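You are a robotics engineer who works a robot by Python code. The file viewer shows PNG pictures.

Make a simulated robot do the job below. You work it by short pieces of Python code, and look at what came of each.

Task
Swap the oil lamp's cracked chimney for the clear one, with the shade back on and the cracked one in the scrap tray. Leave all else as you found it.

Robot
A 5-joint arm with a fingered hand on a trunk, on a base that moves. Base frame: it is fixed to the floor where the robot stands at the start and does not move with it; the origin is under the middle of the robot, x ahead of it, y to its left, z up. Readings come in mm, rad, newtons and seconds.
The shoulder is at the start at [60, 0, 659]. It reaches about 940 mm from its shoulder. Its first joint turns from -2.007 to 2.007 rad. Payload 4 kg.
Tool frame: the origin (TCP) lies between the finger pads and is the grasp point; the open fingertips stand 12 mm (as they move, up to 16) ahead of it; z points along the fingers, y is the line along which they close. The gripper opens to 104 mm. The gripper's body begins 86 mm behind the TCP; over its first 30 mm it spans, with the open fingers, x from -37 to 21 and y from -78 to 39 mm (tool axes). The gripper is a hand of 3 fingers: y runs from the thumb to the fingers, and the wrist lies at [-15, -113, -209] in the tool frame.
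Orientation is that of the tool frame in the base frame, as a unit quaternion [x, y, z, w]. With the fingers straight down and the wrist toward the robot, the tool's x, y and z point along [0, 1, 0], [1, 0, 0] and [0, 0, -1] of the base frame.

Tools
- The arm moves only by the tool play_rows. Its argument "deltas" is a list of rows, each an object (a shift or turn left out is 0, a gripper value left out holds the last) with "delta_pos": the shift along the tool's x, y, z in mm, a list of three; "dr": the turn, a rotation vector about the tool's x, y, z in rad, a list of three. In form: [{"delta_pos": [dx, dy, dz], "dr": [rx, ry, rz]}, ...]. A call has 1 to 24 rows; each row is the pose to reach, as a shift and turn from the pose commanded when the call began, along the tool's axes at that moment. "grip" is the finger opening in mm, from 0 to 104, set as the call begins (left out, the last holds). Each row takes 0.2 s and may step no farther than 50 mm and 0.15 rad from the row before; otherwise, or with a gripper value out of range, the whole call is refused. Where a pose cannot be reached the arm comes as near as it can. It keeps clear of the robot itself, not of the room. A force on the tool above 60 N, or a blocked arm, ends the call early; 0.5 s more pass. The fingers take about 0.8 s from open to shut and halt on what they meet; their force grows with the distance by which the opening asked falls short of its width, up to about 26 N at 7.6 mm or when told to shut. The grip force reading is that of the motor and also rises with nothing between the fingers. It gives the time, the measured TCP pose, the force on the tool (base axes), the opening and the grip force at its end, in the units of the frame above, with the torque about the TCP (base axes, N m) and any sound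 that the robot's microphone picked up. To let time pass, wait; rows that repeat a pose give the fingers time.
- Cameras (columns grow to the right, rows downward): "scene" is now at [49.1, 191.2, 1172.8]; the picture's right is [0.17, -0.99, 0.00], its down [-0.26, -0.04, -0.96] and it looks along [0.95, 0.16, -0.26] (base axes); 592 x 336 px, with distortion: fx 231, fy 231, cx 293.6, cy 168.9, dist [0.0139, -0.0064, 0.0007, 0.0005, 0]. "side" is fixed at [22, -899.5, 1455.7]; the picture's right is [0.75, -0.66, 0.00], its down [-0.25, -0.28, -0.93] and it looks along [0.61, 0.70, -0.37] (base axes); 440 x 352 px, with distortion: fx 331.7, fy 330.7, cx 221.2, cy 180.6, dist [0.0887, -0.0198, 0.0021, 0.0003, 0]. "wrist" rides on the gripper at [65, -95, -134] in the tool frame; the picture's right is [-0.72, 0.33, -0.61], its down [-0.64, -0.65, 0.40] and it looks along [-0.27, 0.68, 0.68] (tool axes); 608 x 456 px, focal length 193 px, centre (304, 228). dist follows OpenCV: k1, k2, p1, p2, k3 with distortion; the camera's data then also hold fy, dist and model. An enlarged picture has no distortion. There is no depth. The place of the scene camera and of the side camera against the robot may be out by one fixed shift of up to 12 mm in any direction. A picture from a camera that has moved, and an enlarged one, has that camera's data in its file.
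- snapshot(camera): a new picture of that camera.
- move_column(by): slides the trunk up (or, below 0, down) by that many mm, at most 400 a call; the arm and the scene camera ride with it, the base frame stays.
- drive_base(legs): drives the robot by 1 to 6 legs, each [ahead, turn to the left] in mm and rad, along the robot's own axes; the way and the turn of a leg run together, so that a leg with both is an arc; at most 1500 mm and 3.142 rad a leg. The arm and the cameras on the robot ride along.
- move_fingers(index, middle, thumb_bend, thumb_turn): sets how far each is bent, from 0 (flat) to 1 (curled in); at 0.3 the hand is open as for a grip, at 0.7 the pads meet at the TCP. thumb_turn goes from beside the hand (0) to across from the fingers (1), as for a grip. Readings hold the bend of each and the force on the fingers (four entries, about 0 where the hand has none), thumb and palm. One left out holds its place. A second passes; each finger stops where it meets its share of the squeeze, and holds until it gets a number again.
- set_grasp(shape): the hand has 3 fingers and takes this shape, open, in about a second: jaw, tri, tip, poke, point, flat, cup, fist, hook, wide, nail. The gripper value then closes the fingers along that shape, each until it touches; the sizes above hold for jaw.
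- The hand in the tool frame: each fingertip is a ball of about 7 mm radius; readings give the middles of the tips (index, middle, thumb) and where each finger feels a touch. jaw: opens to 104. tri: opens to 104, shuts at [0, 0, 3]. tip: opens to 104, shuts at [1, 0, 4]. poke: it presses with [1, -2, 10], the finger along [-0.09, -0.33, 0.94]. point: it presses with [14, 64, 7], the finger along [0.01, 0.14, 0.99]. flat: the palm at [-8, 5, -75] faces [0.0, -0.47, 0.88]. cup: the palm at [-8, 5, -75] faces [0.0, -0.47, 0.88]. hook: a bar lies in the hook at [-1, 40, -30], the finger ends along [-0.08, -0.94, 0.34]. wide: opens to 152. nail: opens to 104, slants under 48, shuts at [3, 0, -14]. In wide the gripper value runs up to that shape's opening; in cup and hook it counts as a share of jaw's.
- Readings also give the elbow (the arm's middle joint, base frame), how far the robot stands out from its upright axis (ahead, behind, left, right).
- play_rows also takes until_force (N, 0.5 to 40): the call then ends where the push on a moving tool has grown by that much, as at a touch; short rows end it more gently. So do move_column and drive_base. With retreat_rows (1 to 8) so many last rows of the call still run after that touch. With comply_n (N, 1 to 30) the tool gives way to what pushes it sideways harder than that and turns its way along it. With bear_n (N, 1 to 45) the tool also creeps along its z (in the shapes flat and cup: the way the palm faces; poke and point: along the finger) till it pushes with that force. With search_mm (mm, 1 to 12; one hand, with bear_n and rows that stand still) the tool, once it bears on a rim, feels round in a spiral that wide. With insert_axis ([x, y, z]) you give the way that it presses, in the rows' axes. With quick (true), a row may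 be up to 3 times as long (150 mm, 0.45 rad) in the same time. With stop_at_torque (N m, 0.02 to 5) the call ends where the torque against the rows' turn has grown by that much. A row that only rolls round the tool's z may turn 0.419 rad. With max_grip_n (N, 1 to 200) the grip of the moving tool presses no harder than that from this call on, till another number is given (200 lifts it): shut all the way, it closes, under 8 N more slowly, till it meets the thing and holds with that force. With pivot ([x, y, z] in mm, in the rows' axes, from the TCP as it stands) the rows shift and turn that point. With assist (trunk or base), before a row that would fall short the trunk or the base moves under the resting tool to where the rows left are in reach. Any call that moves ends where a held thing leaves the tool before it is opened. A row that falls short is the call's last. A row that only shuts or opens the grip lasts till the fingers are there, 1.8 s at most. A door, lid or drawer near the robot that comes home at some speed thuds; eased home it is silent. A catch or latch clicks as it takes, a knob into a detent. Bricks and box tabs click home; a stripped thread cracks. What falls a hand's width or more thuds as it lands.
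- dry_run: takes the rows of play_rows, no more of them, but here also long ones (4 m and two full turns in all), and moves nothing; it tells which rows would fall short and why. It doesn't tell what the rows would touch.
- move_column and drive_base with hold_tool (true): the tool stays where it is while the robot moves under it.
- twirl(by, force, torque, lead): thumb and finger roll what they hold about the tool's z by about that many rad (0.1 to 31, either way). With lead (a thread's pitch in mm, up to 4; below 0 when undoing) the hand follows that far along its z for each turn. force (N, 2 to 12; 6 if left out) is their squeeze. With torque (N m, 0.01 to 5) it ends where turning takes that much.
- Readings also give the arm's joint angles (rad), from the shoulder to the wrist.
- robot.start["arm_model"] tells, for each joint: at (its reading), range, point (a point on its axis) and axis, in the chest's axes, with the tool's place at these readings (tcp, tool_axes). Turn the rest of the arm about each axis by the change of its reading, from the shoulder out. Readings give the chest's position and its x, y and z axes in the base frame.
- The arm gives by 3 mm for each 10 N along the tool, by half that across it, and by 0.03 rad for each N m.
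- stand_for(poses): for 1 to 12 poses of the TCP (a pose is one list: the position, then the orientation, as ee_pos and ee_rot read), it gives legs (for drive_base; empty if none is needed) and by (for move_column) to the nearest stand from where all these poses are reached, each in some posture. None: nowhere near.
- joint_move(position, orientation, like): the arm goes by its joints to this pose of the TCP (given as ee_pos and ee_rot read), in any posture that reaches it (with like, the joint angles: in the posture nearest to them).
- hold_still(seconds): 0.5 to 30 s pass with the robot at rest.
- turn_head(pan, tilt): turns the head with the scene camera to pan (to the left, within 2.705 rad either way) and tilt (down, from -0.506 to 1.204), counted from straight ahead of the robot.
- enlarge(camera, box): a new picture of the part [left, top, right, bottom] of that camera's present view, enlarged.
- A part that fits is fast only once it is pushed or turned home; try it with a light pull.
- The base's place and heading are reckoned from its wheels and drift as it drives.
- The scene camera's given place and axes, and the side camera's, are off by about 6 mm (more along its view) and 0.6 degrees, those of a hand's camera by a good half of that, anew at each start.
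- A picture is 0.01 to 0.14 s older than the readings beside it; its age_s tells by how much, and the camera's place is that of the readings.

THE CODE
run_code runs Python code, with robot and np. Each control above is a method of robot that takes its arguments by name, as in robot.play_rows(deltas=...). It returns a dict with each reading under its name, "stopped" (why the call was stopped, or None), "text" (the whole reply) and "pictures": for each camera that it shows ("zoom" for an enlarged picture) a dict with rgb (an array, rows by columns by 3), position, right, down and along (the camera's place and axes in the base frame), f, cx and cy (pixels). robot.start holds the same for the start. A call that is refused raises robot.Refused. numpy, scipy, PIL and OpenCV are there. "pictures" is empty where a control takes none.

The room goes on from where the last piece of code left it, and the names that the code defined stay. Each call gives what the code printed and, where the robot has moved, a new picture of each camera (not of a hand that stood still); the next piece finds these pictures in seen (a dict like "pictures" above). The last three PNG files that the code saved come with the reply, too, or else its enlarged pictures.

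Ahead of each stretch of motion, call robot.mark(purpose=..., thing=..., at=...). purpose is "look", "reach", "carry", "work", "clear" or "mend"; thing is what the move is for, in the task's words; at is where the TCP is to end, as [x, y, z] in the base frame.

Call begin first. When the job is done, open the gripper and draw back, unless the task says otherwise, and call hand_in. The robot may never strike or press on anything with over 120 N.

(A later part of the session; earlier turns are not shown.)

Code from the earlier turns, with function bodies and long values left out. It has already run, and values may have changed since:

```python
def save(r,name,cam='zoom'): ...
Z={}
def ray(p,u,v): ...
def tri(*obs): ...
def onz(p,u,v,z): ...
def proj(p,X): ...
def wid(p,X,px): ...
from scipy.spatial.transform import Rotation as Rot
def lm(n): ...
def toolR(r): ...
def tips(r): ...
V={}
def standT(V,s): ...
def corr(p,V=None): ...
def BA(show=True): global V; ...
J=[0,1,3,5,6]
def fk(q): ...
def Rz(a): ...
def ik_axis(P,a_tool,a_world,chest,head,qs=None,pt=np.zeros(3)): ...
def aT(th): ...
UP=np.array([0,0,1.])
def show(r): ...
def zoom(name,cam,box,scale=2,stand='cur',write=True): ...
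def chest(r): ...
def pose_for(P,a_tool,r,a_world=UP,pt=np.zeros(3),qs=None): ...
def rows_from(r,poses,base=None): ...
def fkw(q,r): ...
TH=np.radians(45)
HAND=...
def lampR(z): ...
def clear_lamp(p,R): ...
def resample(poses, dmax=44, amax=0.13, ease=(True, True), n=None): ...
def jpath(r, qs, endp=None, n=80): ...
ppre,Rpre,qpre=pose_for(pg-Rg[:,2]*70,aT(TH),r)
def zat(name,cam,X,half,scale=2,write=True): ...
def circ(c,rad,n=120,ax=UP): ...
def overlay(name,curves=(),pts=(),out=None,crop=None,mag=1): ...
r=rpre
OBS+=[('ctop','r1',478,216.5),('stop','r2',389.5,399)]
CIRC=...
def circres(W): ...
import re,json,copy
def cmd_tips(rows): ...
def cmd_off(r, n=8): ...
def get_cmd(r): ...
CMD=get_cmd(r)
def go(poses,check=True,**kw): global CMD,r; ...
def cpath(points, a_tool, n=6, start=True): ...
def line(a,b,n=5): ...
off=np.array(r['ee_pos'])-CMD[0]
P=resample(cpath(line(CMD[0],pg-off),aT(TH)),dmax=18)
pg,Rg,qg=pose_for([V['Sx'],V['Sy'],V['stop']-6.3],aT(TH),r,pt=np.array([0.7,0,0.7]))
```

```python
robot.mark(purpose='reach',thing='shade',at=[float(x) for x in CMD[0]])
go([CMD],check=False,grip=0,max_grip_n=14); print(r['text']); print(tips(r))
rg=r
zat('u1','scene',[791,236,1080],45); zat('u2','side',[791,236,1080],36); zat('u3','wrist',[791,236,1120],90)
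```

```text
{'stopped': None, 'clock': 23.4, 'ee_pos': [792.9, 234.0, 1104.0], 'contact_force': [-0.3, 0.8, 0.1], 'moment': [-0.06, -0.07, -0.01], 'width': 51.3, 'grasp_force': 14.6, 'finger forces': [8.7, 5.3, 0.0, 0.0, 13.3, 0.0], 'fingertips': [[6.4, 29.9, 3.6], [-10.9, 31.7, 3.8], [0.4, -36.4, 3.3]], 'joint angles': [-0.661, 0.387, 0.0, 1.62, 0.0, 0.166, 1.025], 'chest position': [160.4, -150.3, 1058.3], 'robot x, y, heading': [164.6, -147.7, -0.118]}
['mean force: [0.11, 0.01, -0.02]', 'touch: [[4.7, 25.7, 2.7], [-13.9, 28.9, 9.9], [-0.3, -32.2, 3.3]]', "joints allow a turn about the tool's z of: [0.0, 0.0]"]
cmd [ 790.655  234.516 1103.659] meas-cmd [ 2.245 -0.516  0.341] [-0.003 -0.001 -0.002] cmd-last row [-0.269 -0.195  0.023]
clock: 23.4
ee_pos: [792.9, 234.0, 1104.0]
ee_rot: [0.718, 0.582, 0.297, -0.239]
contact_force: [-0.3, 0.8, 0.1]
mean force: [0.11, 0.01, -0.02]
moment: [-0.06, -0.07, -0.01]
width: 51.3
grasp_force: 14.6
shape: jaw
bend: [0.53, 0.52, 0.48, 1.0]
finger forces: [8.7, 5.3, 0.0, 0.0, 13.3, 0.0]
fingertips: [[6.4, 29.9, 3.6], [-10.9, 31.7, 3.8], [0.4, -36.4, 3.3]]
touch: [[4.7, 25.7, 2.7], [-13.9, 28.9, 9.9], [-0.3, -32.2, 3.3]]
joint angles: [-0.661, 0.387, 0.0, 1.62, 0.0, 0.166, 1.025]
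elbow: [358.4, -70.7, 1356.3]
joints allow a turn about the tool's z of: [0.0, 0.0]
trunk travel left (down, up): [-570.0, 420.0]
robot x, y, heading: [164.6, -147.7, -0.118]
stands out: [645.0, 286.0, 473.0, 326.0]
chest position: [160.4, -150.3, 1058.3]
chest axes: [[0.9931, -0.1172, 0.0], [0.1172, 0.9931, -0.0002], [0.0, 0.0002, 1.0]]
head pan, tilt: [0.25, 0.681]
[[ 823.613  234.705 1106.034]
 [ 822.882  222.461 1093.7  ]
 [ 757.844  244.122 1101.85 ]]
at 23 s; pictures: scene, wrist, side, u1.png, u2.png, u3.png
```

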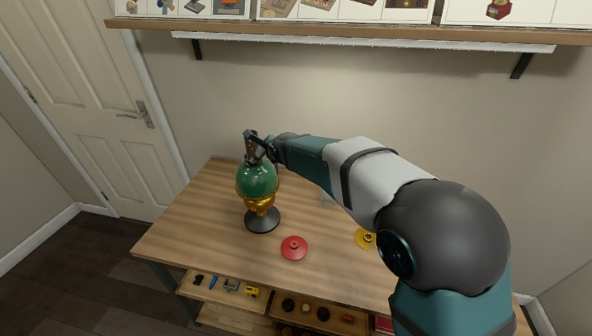

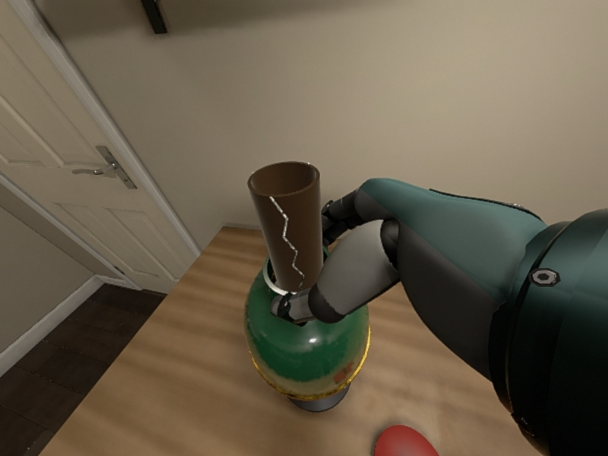

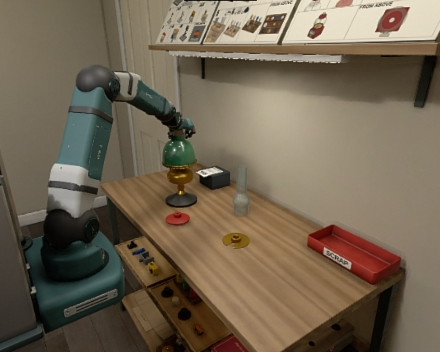

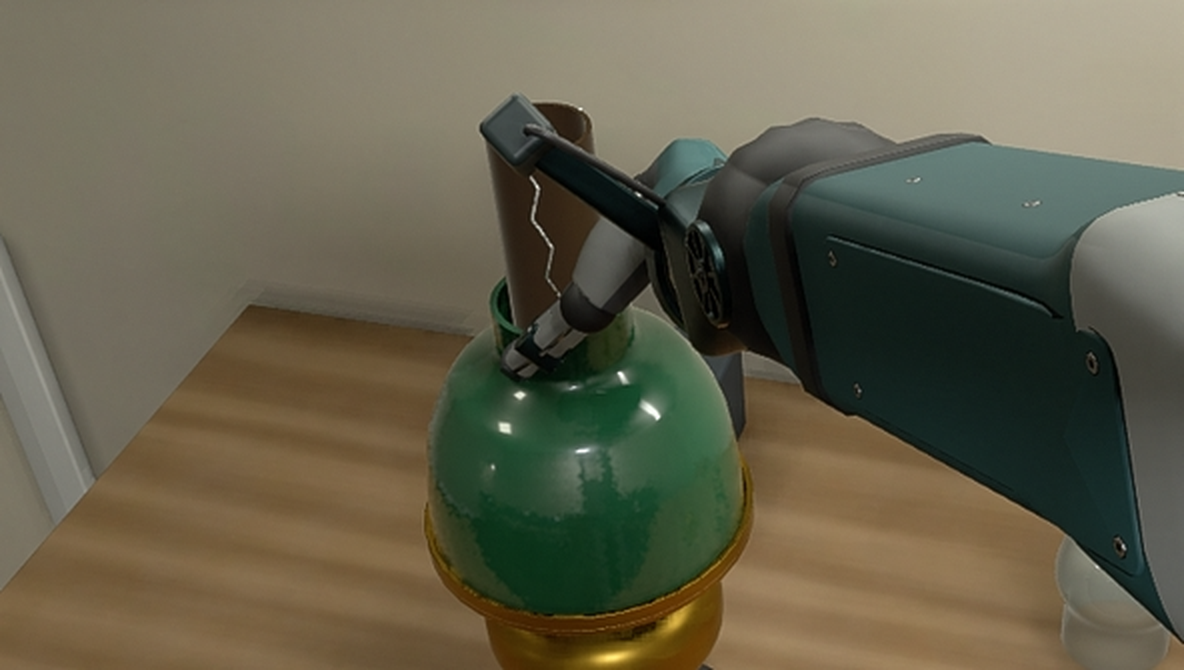

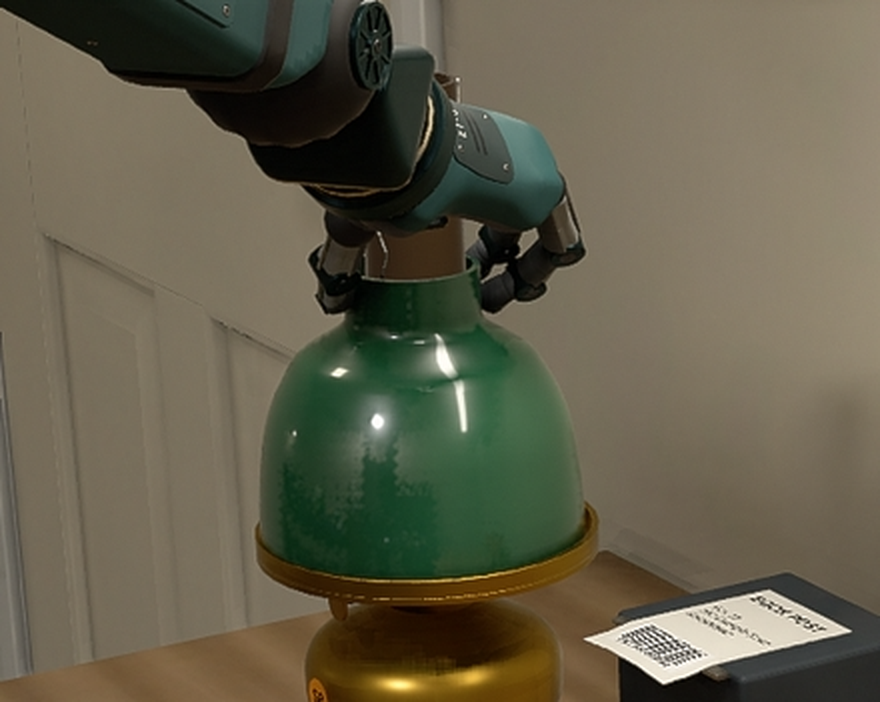

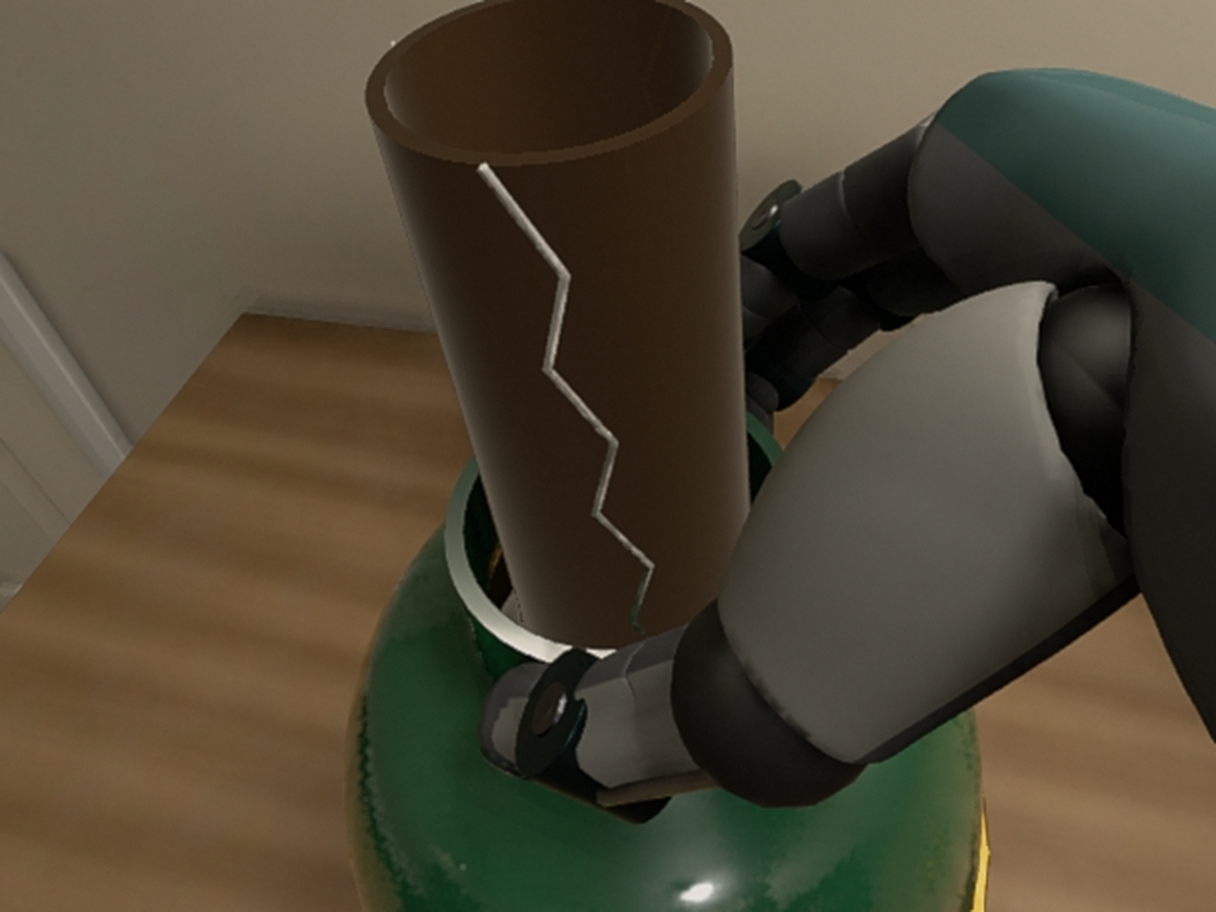

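```python
pS=CMD[0].copy(); pS_meas=np.array(r['ee_pos'])
robot.mark(purpose='carry',thing='shade',at=[float(x) for x in pS+[0,0,40]])
P=resample(cpath(line(pS,pS+[0,0,40]),aT(TH)),dmax=6)
go(P,until_force=12)
zat('v1','scene',[791,236,1080],50); zat('v2','side',[791,236,1080],40); zat('v3','wrist',[791,236,1140],90)
```

```text
{'stopped': None, 'clock': 25.8, 'ee_pos': [790.6, 234.1, 1144.2], 'contact_force': [0.0, -0.1, -3.5], 'moment': [0.02, -0.05, 0.0], 'width': 50.5, 'grasp_force': 13.8, 'finger forces': [8.3, 4.9, 0.0, 0.0, 12.7, 0.0], 'fingertips': [[6.4, 29.9, 3.6], [-10.9, 31.7, 3.8], [0.4, -36.4, 3.3]], 'joint angles': [-0.661, 0.353, 0.0, 1.553, 0.0, 0.267, 1.026], 'chest position': [160.6, -148.2, 1057.9], 'robot x, y, heading': [164.6, -147.7, -0.118]}
['touch: [[5.0, 26.1, 2.9], [-12.2, 26.3, 7.2], [0.3, -31.8, 3.1]]', "joints allow a turn about the tool's z of: [0.0, 0.0]"]
cmd [ 790.657  234.514 1143.746] meas-cmd [-0.057 -0.414  0.454] [-0.004 -0.001 -0.004] cmd-last row [ 0.002 -0.002  0.087]
at 26 s; pictures: scene, wrist, side, v1.png, v2.png, v3.png
```

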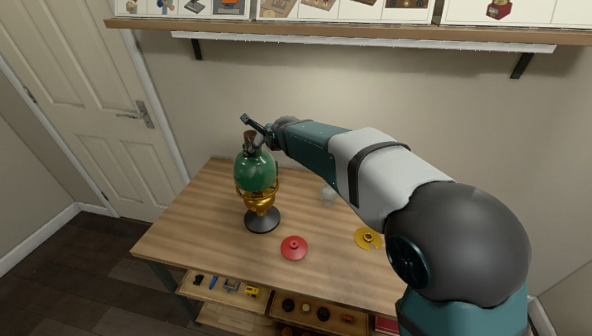

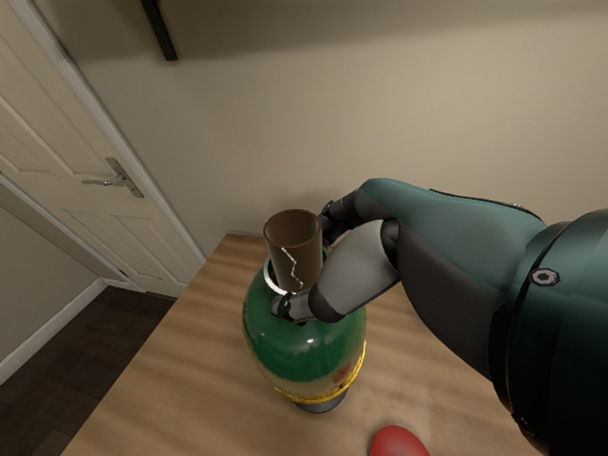

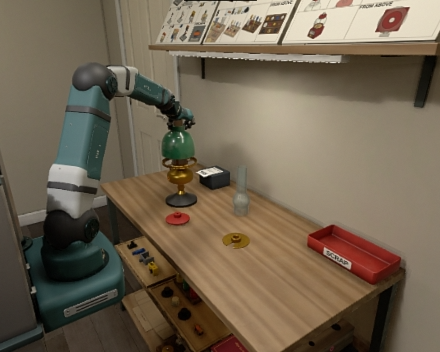

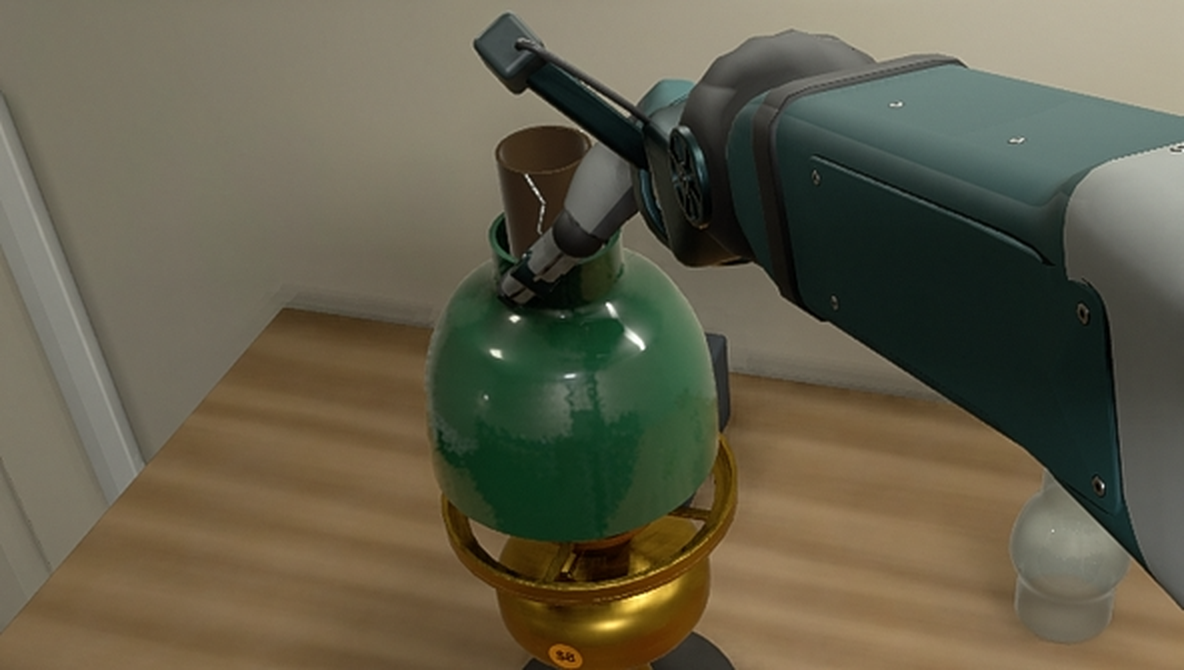

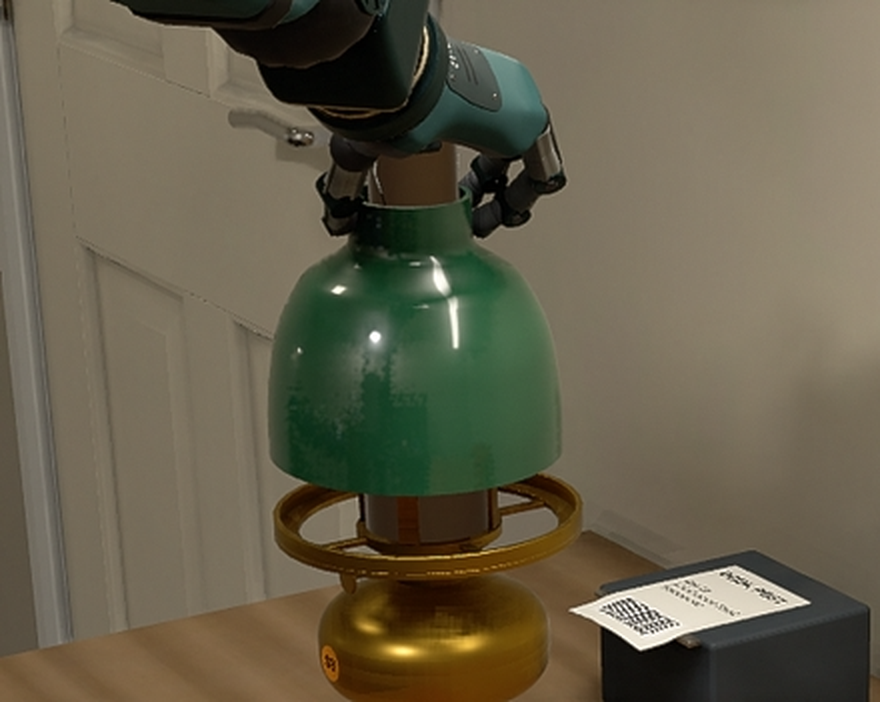

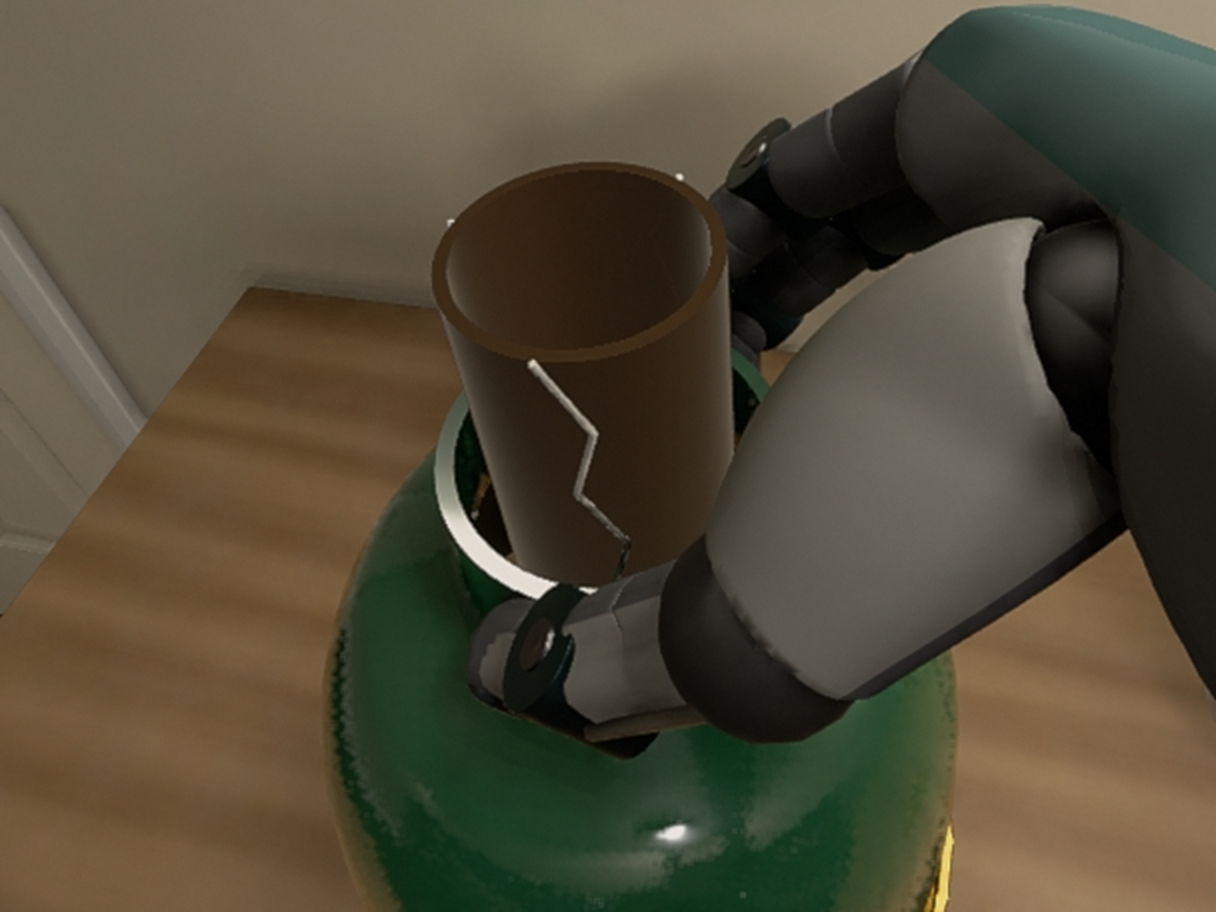

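```python
def bez(cp,n=12):
    out=[]
    for t in np.linspace(0,1,n+1)[1:]:
        W=[np.array(c,float) for c in cp]
        while len(W)>1: W=[a+(b-a)*t for a,b in zip(W,W[1:])]
        out.append(W[0])
    return out
x0,y0=pS[0]+1.5,pS[1]
REST=np.array([685,435.])
P1=resample(cpath(line(CMD[0],[x0,y0,1200]),aT(TH)),dmax=14,ease=(True,False))
pts=line([x0,y0,1200],[x0,y0,1322],4)+bez([[x0,y0,1322],[x0,y0,1375],[*REST,1400],[*REST,1150]],14)+line([*REST,1150],[*REST,942],6)
for X in pts[3:16]: print(np.round(X), 'shade bottom',round(X[2]-121),'gap to chimney',round(np.hypot(X[0]-V['Lx'],X[1]-V['Ly'])-72-21))
P2=resample([P1[-1]]+cpath(pts,aT(TH),start=False),dmax=40)
print(len(P1),len(P2))
print(robot.dry_run(deltas=rows_from(r,(P1+P2)[1::2],CMD))['text'])
```

```text
[ 792.  235. 1322.] shade bottom 1201 gap to chimney -92
[ 791.  237. 1333.] shade bottom 1212 gap to chimney -90
[ 786.  246. 1342.] shade bottom 1221 gap to chimney -81
[ 780.  258. 1350.] shade bottom 1229 gap to chimney -67
[ 771.  274. 1355.] shade bottom 1234 gap to chimney -49
[ 761.  293. 1357.] shade bottom 1236 gap to chimney -27
[ 750.  313. 1355.] shade bottom 1234 gap to chimney -4
[ 739.  335. 1350.] shade bottom 1229 gap to chimney 20
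[ 727.  356. 1339.] shade bottom 1218 gap to chimney 44
[ 716.  377. 1324.] shade bottom 1203 gap to chimney 67
[ 706.  395. 1303.] shade bottom 1182 gap to chimney 89
[ 698.  411. 1275.] shade bottom 1154 gap to chimney 107
[ 691.  424. 1241.] shade bottom 1120 gap to chimney 121
5 20
every row is in reach
fingertips at the last pose, as now bent (base frame): [[714.0, 445.0, 957.0], [717.0, 433.0, 945.0], [648.0, 433.0, 954.0]]
at 26 s; pictures: scene, wrist, side
```

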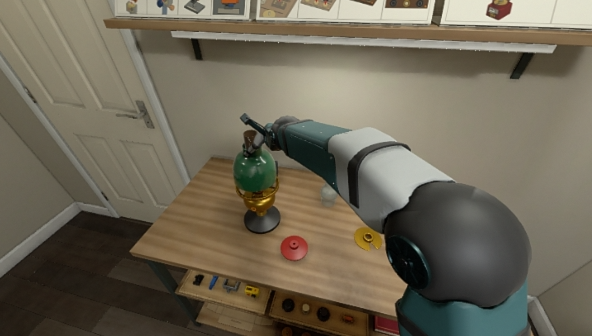

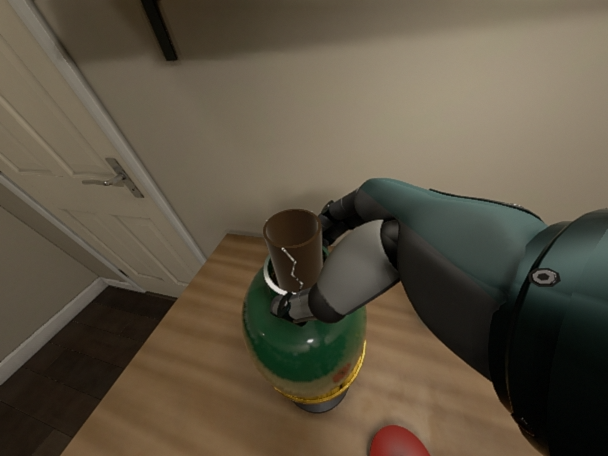

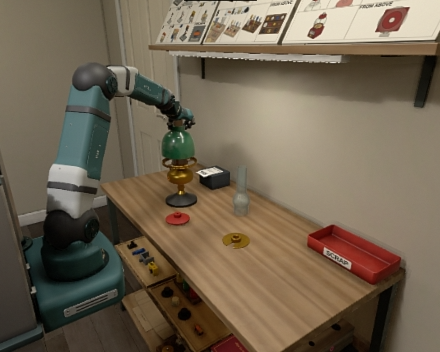

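```python
P2=resample([P1[-1]]+cpath(pts,aT(TH),start=False),dmax=42.5)
P=P1+P2; print(len(P),[round(clear_lamp(*x)) for x in P2])
assert len(P)<=24 and min(clear_lamp(*x) for x in P2[3:])>35
robot.mark(purpose='carry',thing='shade',at=[685,435,921])
go(P)
zat('x1','scene',[740,330,950],70); zat('x2','side',[740,330,950],55); zat('x3','side',[791,235,1030],22)
```

```text
24 [32, 50, 85, 123, 145, 153, 157, 158, 155, 145, 132, 118, 110, 110, 87, 72, 61, 56, 55]
{'stopped': None, 'clock': 31.8, 'ee_pos': [685.1, 437.0, 944.2], 'contact_force': [-0.1, 1.0, -2.2], 'moment': [0.01, -0.04, -0.01], 'width': 50.3, 'grasp_force': 13.8, 'finger forces': [8.1, 4.6, 0.0, 0.0, 12.5, 0.1], 'fingertips': [[6.3, 29.4, 4.8], [-10.4, 30.0, 4.3], [0.4, -36.4, 3.3]], 'joint angles': [-0.972, 0.763, 0.0, 1.489, 0.0, -0.082, 1.026], 'chest position': [160.5, -148.0, 1057.9], 'robot x, y, heading': [164.6, -147.7, -0.118]}
['touch: [[5.2, 26.0, 2.3], [-13.0, 26.6, 6.1], [-0.3, -31.9, 2.9]]', "joints allow a turn about the tool's z of: [0.0, 0.0]"]
cmd [685.004 434.209 942.301] meas-cmd [0.096 2.791 1.899] [-0.002 -0.001  0.002] cmd-last row [ 0.004 -0.791  0.301]
at 32 s; pictures: scene, wrist, side, x1.png, x2.png, x3.png
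```

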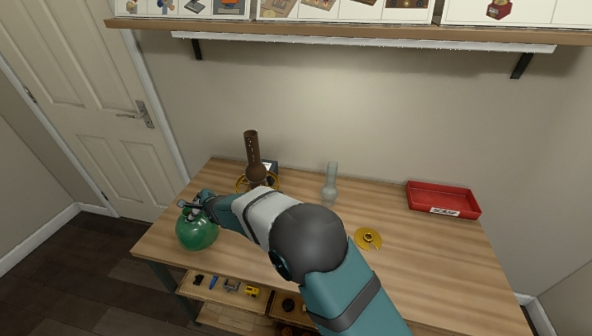

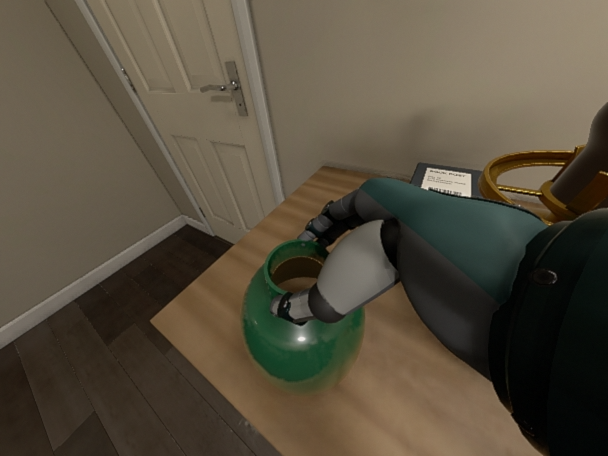

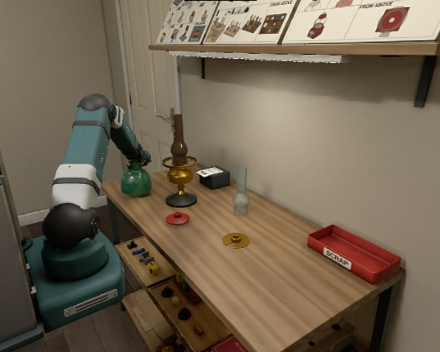

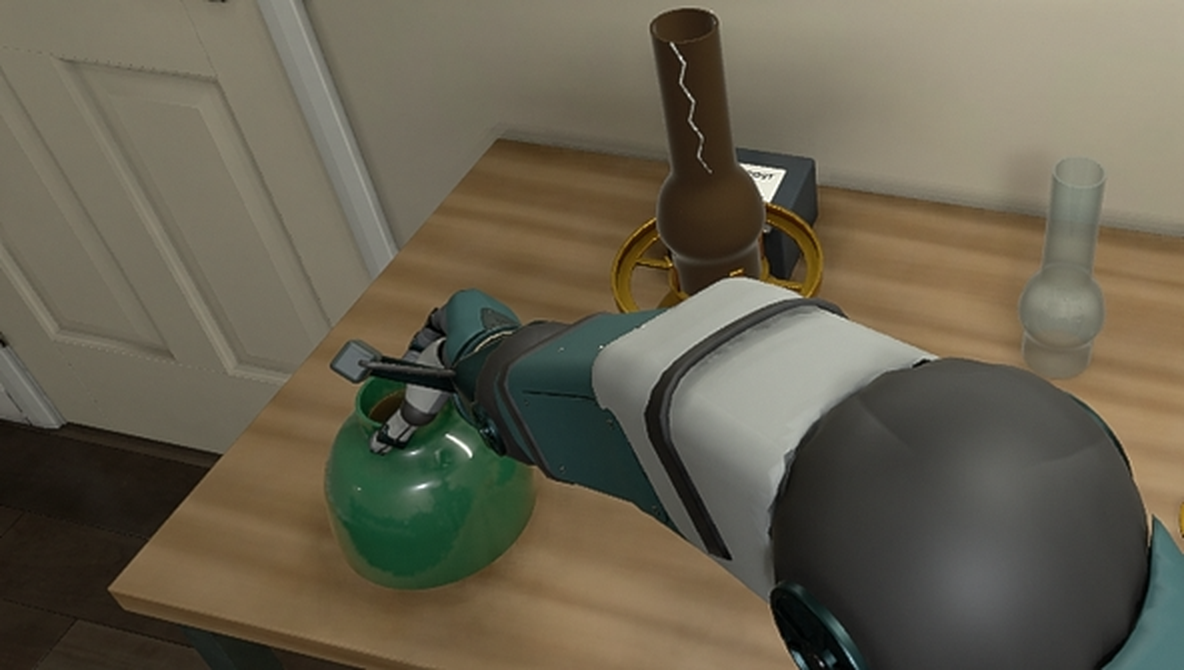

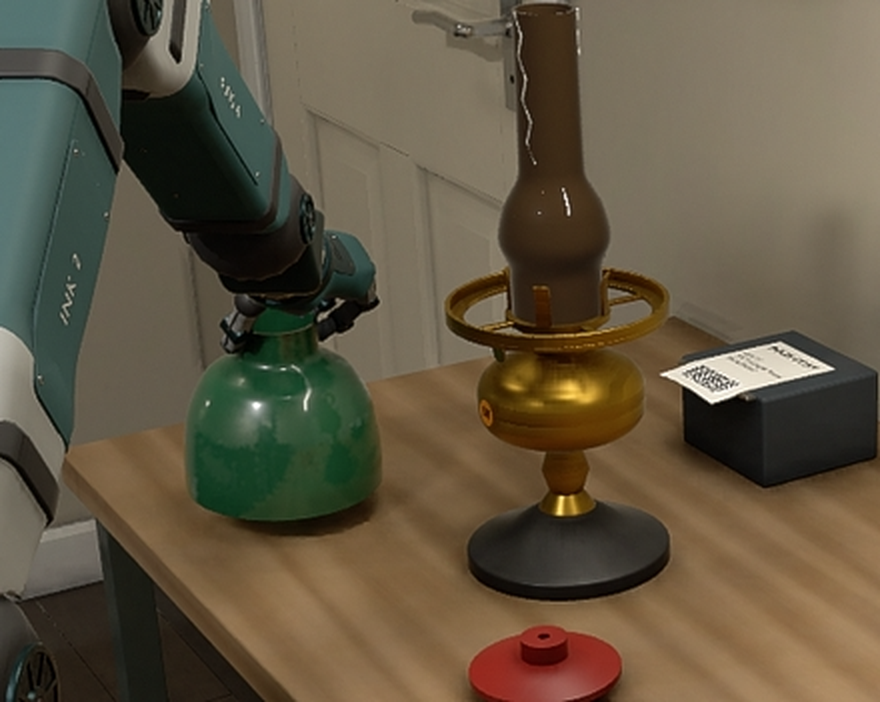

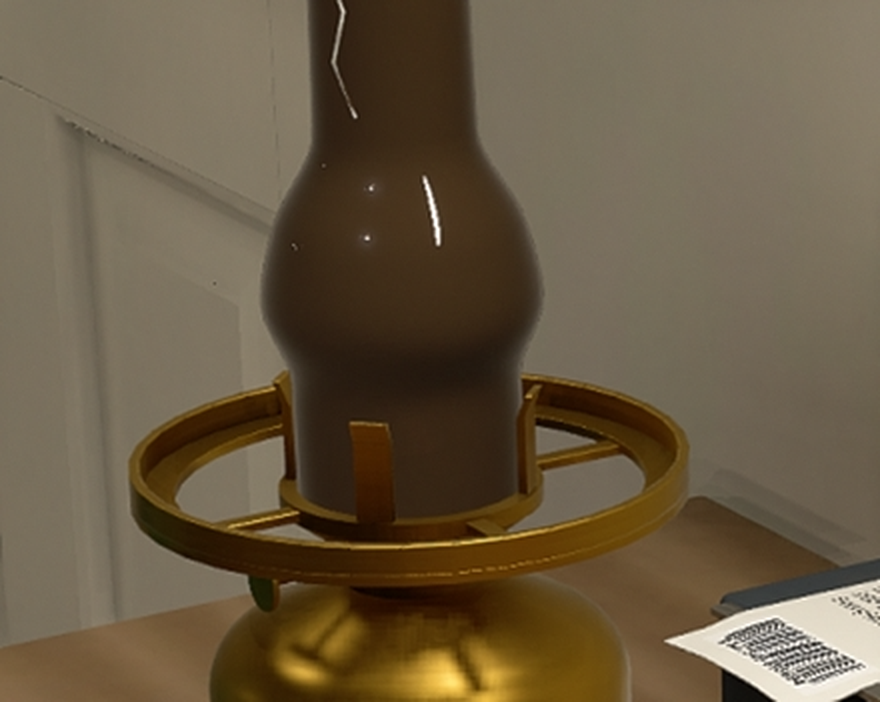

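```python
P=resample(cpath(line(CMD[0],[CMD[0][0],CMD[0][1],912]),aT(TH)),dmax=3.5,ease=(False,False))
go(P,until_force=3); print(r['text'])
zat('x4','side',[685,435,860],28)
```

```text
{'stopped': "stopped in row 9: the force on the tool changed by as much as was asked; the commanded pose now lies on the row's line, as far along as the tool got", 'clock': 34.1, 'ee_pos': [685.7, 434.1, 920.6], 'contact_force': [0.0, 0.8, -1.4], 'moment': [-0.02, -0.09, 0.03], 'width': 50.2, 'grasp_force': 14.2, 'finger forces': [8.8, 5.9, 0.0, 0.0, 13.6, 0.0], 'fingertips': [[6.3, 29.4, 4.8], [-10.4, 30.0, 4.3], [0.9, -36.6, 2.2]], 'joint angles': [-0.969, 0.803, 0.0, 1.497, 0.0, -0.131, 1.023], 'chest position': [160.3, -148.0, 1057.9], 'robot x, y, heading': [164.6, -147.7, -0.118]}
['touch: [[5.1, 25.2, 2.1], [-13.1, 27.6, 6.9], [-1.1, -31.7, 2.7]]', "joints allow a turn about the tool's z of: [0.0, 0.0]", "stopped in row 9: the force on the tool changed by as much as was asked; the commanded pose now lies on the row's line, as far along as the tool got"]
cmd [685.053 434.53  919.173] meas-cmd [ 0.647 -0.43   1.427] [-0.002 -0.005  0.005] cmd-last row [0.049 0.321 7.173]
clock: 34.1
ee_pos: [685.7, 434.1, 920.6]
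ee_rot: [0.618, 0.687, 0.257, -0.282]
contact_force: [0.0, 0.8, -1.4]
moment: [-0.02, -0.09, 0.03]
width: 50.2
grasp_force: 14.2
shape: jaw
bend: [0.53, 0.52, 0.48, 1.0]
finger forces: [8.8, 5.9, 0.0, 0.0, 13.6, 0.0]
fingertips: [[6.3, 29.4, 4.8], [-10.4, 30.0, 4.3], [0.9, -36.6, 2.2]]
touch: [[5.1, 25.2, 2.1], [-13.1, 27.6, 6.9], [-1.1, -31.7, 2.7]]
joint angles: [-0.969, 0.803, 0.0, 1.497, 0.0, -0.131, 1.023]
elbow: [399.3, 45.9, 1266.2]
joints allow a turn about the tool's z of: [0.0, 0.0]
trunk travel left (down, up): [-570.0, 420.0]
robot x, y, heading: [164.6, -147.7, -0.118]
stands out: [524.0, 286.0, 666.0, 326.0]
chest position: [160.3, -148.0, 1057.9]
chest axes: [[0.9931, -0.1172, 0.0], [0.1172, 0.9931, -0.0004], [0.0001, 0.0004, 1.0]]
head pan, tilt: [0.25, 0.681]
stopped in row 9: the force on the tool changed by as much as was asked; the commanded pose now lies on the row's line, as far along as the tool got
at 34 s; pictures: scene, wrist, side, x4.png
```

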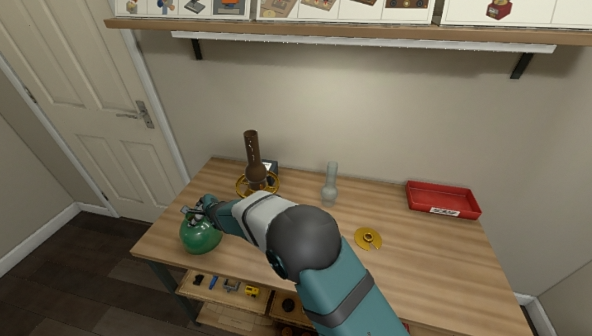

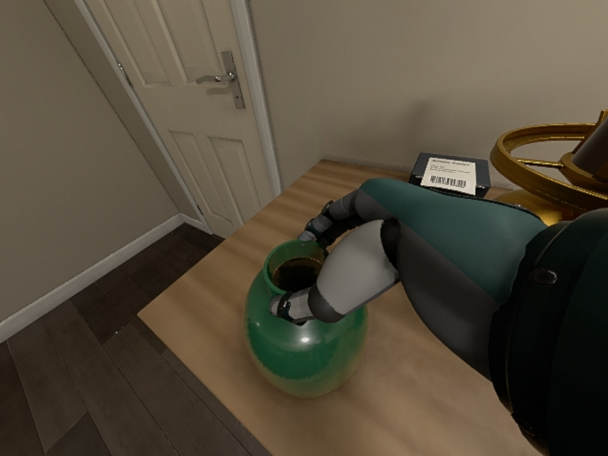

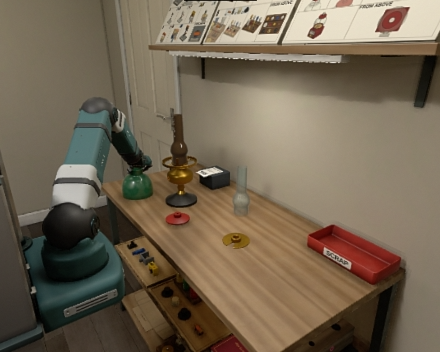

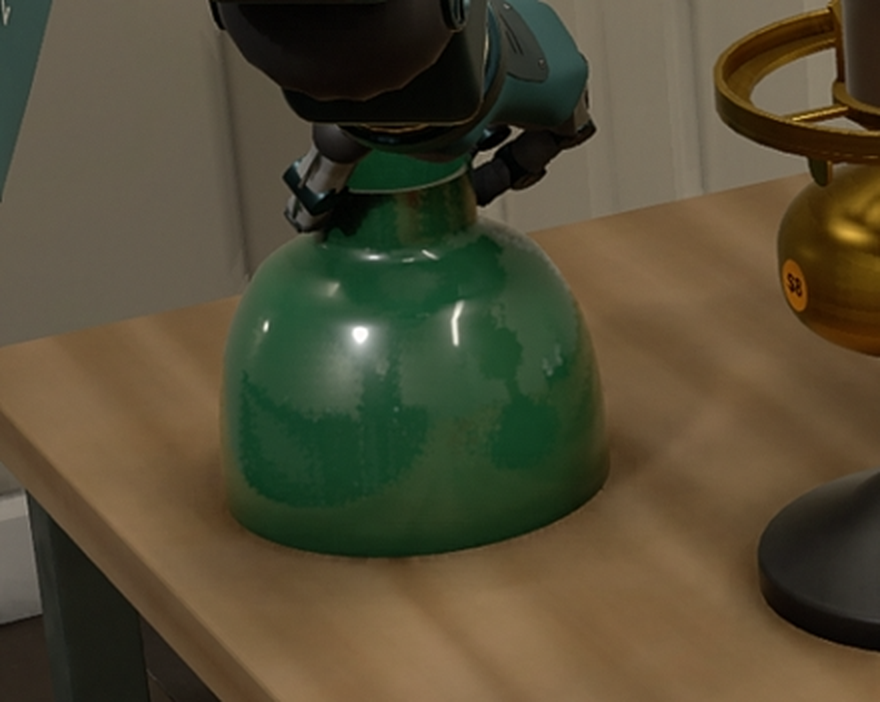

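```python
restCMD=(CMD[0].copy(),CMD[1].copy()); rrest=r
zoom('y1','scene',[395,165,495,230]); 
TC={}
for n,a,b,c in [('BL',(143,217),(288,126),(746,175)),('FL',(275,327),(105,207),(771,293)),('FR',(1043,391),(585,481),(1138,348)),('BR',(785,262),(774,364),(1074,220))]:
    TC[n],e=tri((corr(Z['g']),)+a,(corr(Z['h']),)+b,(corr(Z['q2']),)+c); print(n,TC[n],e)
tc=np.mean(list(TC.values()),0); DB=(TC['BL']+TC['FL']-TC['BR']-TC['FR']); DB[2]=0; DB/=np.linalg.norm(DB); NB=np.array([DB[1],-DB[0],0]); print(tc,DB)
sl=np.radians(6.3)
for th in (5,10,15,20,25):
  for dy in (0,5,10):
    d=Rz(np.radians(-dy))@DB; aw=d*np.cos(sl)-UP*np.sin(sl); P0=tc+d*16; P0[2]=803+31
    c,h=chest(r); q,p,R,e,pts_=ik_axis(P0,aT(np.radians(th)),aw,c,h,np.array([.2,1.2,0,.8,0,0.3,0]))
    print(th,dy,q[J],round(e,1),'z',R[:,2],'y',R[:,1],'wrist',pts_[3].round())
```

```text
BL [1039.4 -371.2  846.1] [0.2, 0.4, 0.4]
FL [ 909.7 -356.   845. ] [1.2, 0.4, 1.3]
FR [ 881.  -596.3  846.1] [0.2, 1.4, 1.3]
BR [1013.9 -611.6  846.2] [0.3, 0.7, 0.7]
[ 961.    -483.775  845.85 ] [0.112 0.994 0.   ]
5 0 [ 0.283  1.477  0.214  0.822 -0.351] 2.5 z [-0.07  -0.195 -0.978] y [ 0.992 -0.121 -0.046] wrist [ 863. -427. 1047.]
5 5 [ 0.287  1.196  0.832  0.309 -0.274] 0.0 z [ 0.096 -0.218 -0.971] y [ 0.974 -0.181  0.137] wrist [ 830. -416. 1025.]
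5 10 [ 0.29   1.116  1.211 -0.371 -0.2  ] 0.0 z [ 0.428 -0.315 -0.847] y [ 0.845 -0.192  0.499] wrist [ 775. -395.  957.]
10 0 [ 0.282  1.166  0.91   0.218 -0.38 ] 0.0 z [ 0.124 -0.295 -0.947] y [ 0.983 -0.093  0.158] wrist [ 823. -410. 1018.]
10 5 [ 0.286  1.109  1.197 -0.314 -0.291] 0.0 z [ 0.385 -0.352 -0.853] y [ 0.883 -0.128  0.451] wrist [ 779. -394.  965.]
10 10 [ 0.29   1.345  1.195 -1.159 -0.192] 0.0 z [ 0.777 -0.461 -0.429] y [ 0.467 -0.036  0.884] wrist [ 744. -381.  826.]
15 0 [ 0.282  1.105  1.19  -0.279 -0.387] 0.0 z [ 0.354 -0.396 -0.847] y [ 0.911 -0.057  0.408] wrist [ 782. -392.  970.]
15 5 [ 0.287  1.251  1.269 -0.988 -0.264] 0.0 z [ 0.692 -0.468 -0.55 ] y [ 0.607 -0.033  0.794] wrist [ 745. -380.  863.]
15 10 [ 0.296  1.983  0.214 -1.331 -0.161] 12.6 z [ 0.871 -0.487  0.064] y [0.004 0.138 0.99 ] wrist [ 774. -398.  710.]
20 0 [ 0.283  1.189  1.297 -0.834 -0.354] 0.0 z [ 0.609 -0.485 -0.628] y [ 0.716 -0.003  0.698] wrist [ 749. -379.  891.]
20 5 [ 0.295  1.615  0.865 -1.433 -0.204] 11.9 z [ 0.855 -0.507 -0.111] y [0.184 0.096 0.978] wrist [ 756. -389.  749.]
20 10 [ 0.301  1.983  0.215 -1.334 -0.21 ] 32.9 z [ 0.853 -0.517  0.071] y [0.022 0.172 0.985] wrist [ 773. -401.  710.]
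25 0 [ 0.292  1.498  1.034 -1.366 -0.258] 9.1 z [ 0.823 -0.524 -0.22 ] y [0.309 0.088 0.947] wrist [ 747. -384.  776.]
25 5 [ 0.3    1.603  0.883 -1.43  -0.259] 31.9 z [ 0.835 -0.539 -0.113] y [0.214 0.128 0.968] wrist [ 753. -392.  751.]
25 10 [ 0.305  1.983  0.215 -1.335 -0.263] 52.9 z [ 0.834 -0.546  0.078] y [0.044 0.207 0.977] wrist [ 772. -403.  710.]
at 34 s; pictures: y1.png
```

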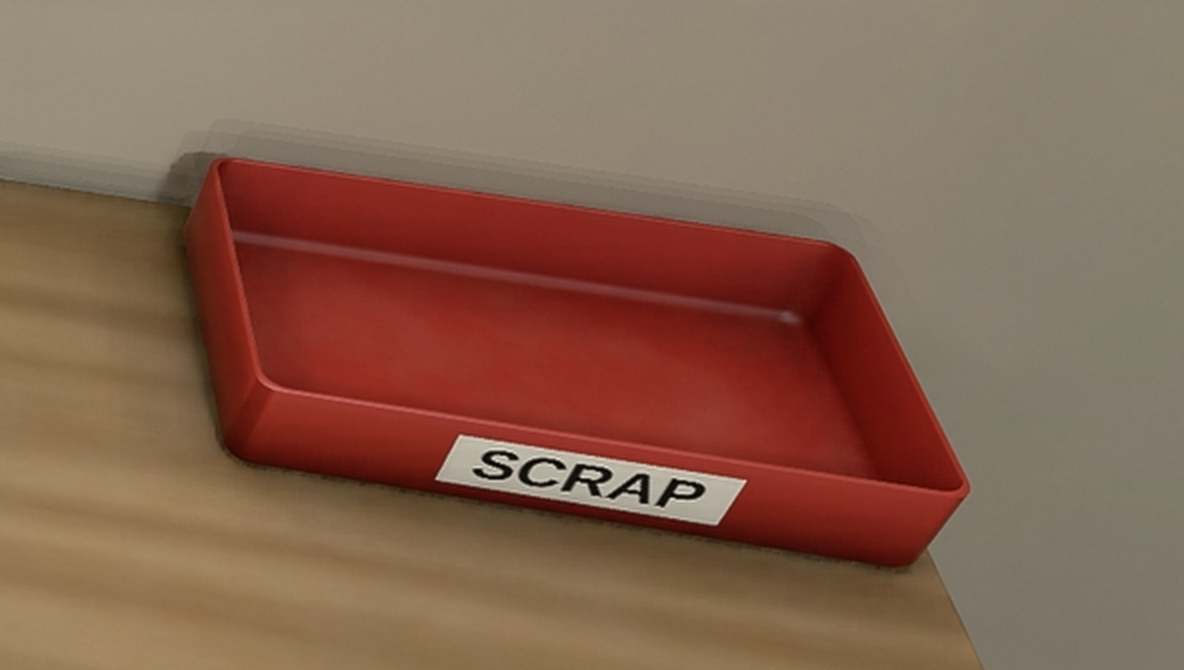

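```python
PROF={'lamp':([800,812,840,900,930,975,980,993,994,1015,1037,1060,1082,1190],[72,72,20,30,60,40,77,77,35,35,38,34,21,21]),
      'shade':([800,850,885,900,905,927],[72,70,58,38,29,29]),'clear':([800,833,852,875,897,1005],[31,31,38,34,21,21])}
def obst():
    return [('lamp',V['Lx'],V['Ly']),('shade',683,434),('clear',V['Nx'],V['Ny'])]
def clear(p,R,which=('lamp','shade','clear'),cloud=None):
    H=HAND if cloud is None else cloud; X=p+H[:,:3]@R.T; out=[]
    for n,cx,cy in obst():
        if n not in which: continue
        zs=np.arange(PROF[n][0][0],PROF[n][0][-1]+1,3.); rr=np.interp(zs,*PROF[n]); h=np.hypot(X[:,0]-cx,X[:,1]-cy)
        out.append(int((np.hypot(np.maximum(h[:,None]-rr,0),X[:,2:3]-zs).min(1)-H[:,3]).min()))
    return out
HAND=np.vstack([HAND,[65,-95,-134,22],[40,-95,-160,15]])
TC_=np.radians(10); aC=aT(TC_)
ptC=np.array([0,0,3.0])
pc,Rc,qc=pose_for([V['Lx'],V['Ly'],1103],aC,r,pt=ptC); print(pc,Rc,qc)
fw=Rc[:,2].copy(); fw[2]=0; fw/=np.linalg.norm(fw)
def vpath(points,ths):
    out=[]; q=None
    for X,t in zip(points,ths):
        p,R,q=pose_for(X,aT(t),r,qs=q); out.append((p,R))
    return out
a=CMD[0]; 
pts=bez([a,a+[-2,-25,90],[640,340,1110],[590,150,1150],[700,60,1115],pc-fw*110,pc-fw*45],30)+line(pc-fw*45,pc,3)
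ths=np.interp(np.arange(len(pts)),[0,3,24,40],[TH,TH,TC_,TC_])
PA=[CMD]+vpath(pts,ths)
P=resample(PA[:31],dmax=42,ease=(True,False))+resample(PA[30:],dmax=22,ease=(False,True))
for p,R in P: print(p.round(),clear(p,R))
print(len(P))
```

```text
[ 790.145  232.088 1103.521] [[ 0.063  0.931  0.36 ]
 [ 0.162 -0.366  0.917]
 [ 0.985  0.    -0.174]] [-0.661  0.435  0.     1.923  0.    -0.648  1.465]
[684. 430. 932.] [51, 18, 358]
[681. 420. 957.] [46, 27, 359]
[675. 401. 991.] [49, 53, 362]
[ 667.  376. 1020.] [48, 85, 358]
[ 659.  347. 1045.] [50, 119, 343]
[ 653.  315. 1067.] [45, 154, 327]
[ 650.  280. 1084.] [43, 191, 306]
[ 650.  244. 1099.] [47, 228, 284]
[ 655.  206. 1109.] [57, 259, 262]
[ 666.  170. 1116.] [74, 282, 238]
[ 690.  139. 1116.] [93, 298, 205]
[ 725.  133. 1111.] [92, 295, 174]
[ 755.  156. 1105.] [69, 274, 161]
[ 774.  190. 1104.] [41, 250, 170]
[ 782.  211. 1104.] [31, 237, 181]
[ 787.  225. 1104.] [27, 229, 190]
[ 790.  232. 1104.] [27, 225, 195]
17
at 34 s; pictures: none, as the robot has not moved
```

```python
robot.mark(purpose='clear',thing='shade',at=[float(x) for x in CMD[0]])
go([CMD],check=False,grip=82)
assert r['width']>74
zat('x5','wrist',[683,434,900],90)
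robot.mark(purpose='reach',thing='cracked chimney',at=[float(x) for x in pc])
go(P)
print(tips(r))
zat('c1','scene',[791,236,1080],50); zat('c2','side',[791,236,1080],40); zat('c3','wrist',[791,236,1080],130)
```

```text
{'stopped': None, 'clock': 35.4, 'ee_pos': [684.3, 434.0, 920.5], 'contact_force': [-0.2, -0.3, -0.2], 'moment': [0.0, -0.01, 0.03], 'width': 82.7, 'grasp_force': 0.1, 'finger forces': [0.0, 0.1, 0.0, 0.0, 0.0, 0.0], 'fingertips': [[5.9, 48.4, 3.8], [-11.0, 48.1, 3.8], [-0.3, -48.8, 2.7]], 'joint angles': [-0.97, 0.803, 0.0, 1.497, 0.0, -0.131, 1.026], 'chest position': [160.3, -148.2, 1057.9], 'robot x, y, heading': [164.6, -147.7, -0.118]}
['mean force: [-0.25, 0.43, -0.05]', "joints allow a turn about the tool's z of: [0.0, 0.0]"]
cmd [685.053 435.129 919.206] meas-cmd [-0.753 -1.129  1.294] [-0.001 -0.002  0.003] cmd-last row [-0.     0.599  0.033]
{'stopped': None, 'clock': 39.2, 'ee_pos': [790.3, 232.9, 1102.4], 'contact_force': [-0.4, 0.1, -0.4], 'moment': [0.01, -0.05, -0.02], 'width': 82.6, 'grasp_force': 0.1, 'finger forces': [0.1, 0.1, 0.0, 0.1, 0.0, 0.0], 'fingertips': [[5.9, 48.4, 3.8], [-11.0, 48.1, 3.8], [-0.3, -48.8, 2.7]], 'joint angles': [-0.663, 0.44, 0.0, 1.916, 0.0, -0.642, 1.466], 'chest position': [160.4, -148.2, 1057.9], 'robot x, y, heading': [164.6, -147.7, -0.118]}
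["joints allow a turn about the tool's z of: [0.349, 0.0]"]
cmd [ 790.347  232.168 1103.601] meas-cmd [-0.047  0.732 -1.201] [-0.002  0.004  0.002] cmd-last row [0.202 0.08  0.08 ]
[[ 837.146  219.766 1107.378]
 [ 835.73   217.108 1090.746]
 [ 745.779  253.058 1101.785]]
at 39 s; pictures: scene, wrist, side, c1.png, c2.png, c3.png
```

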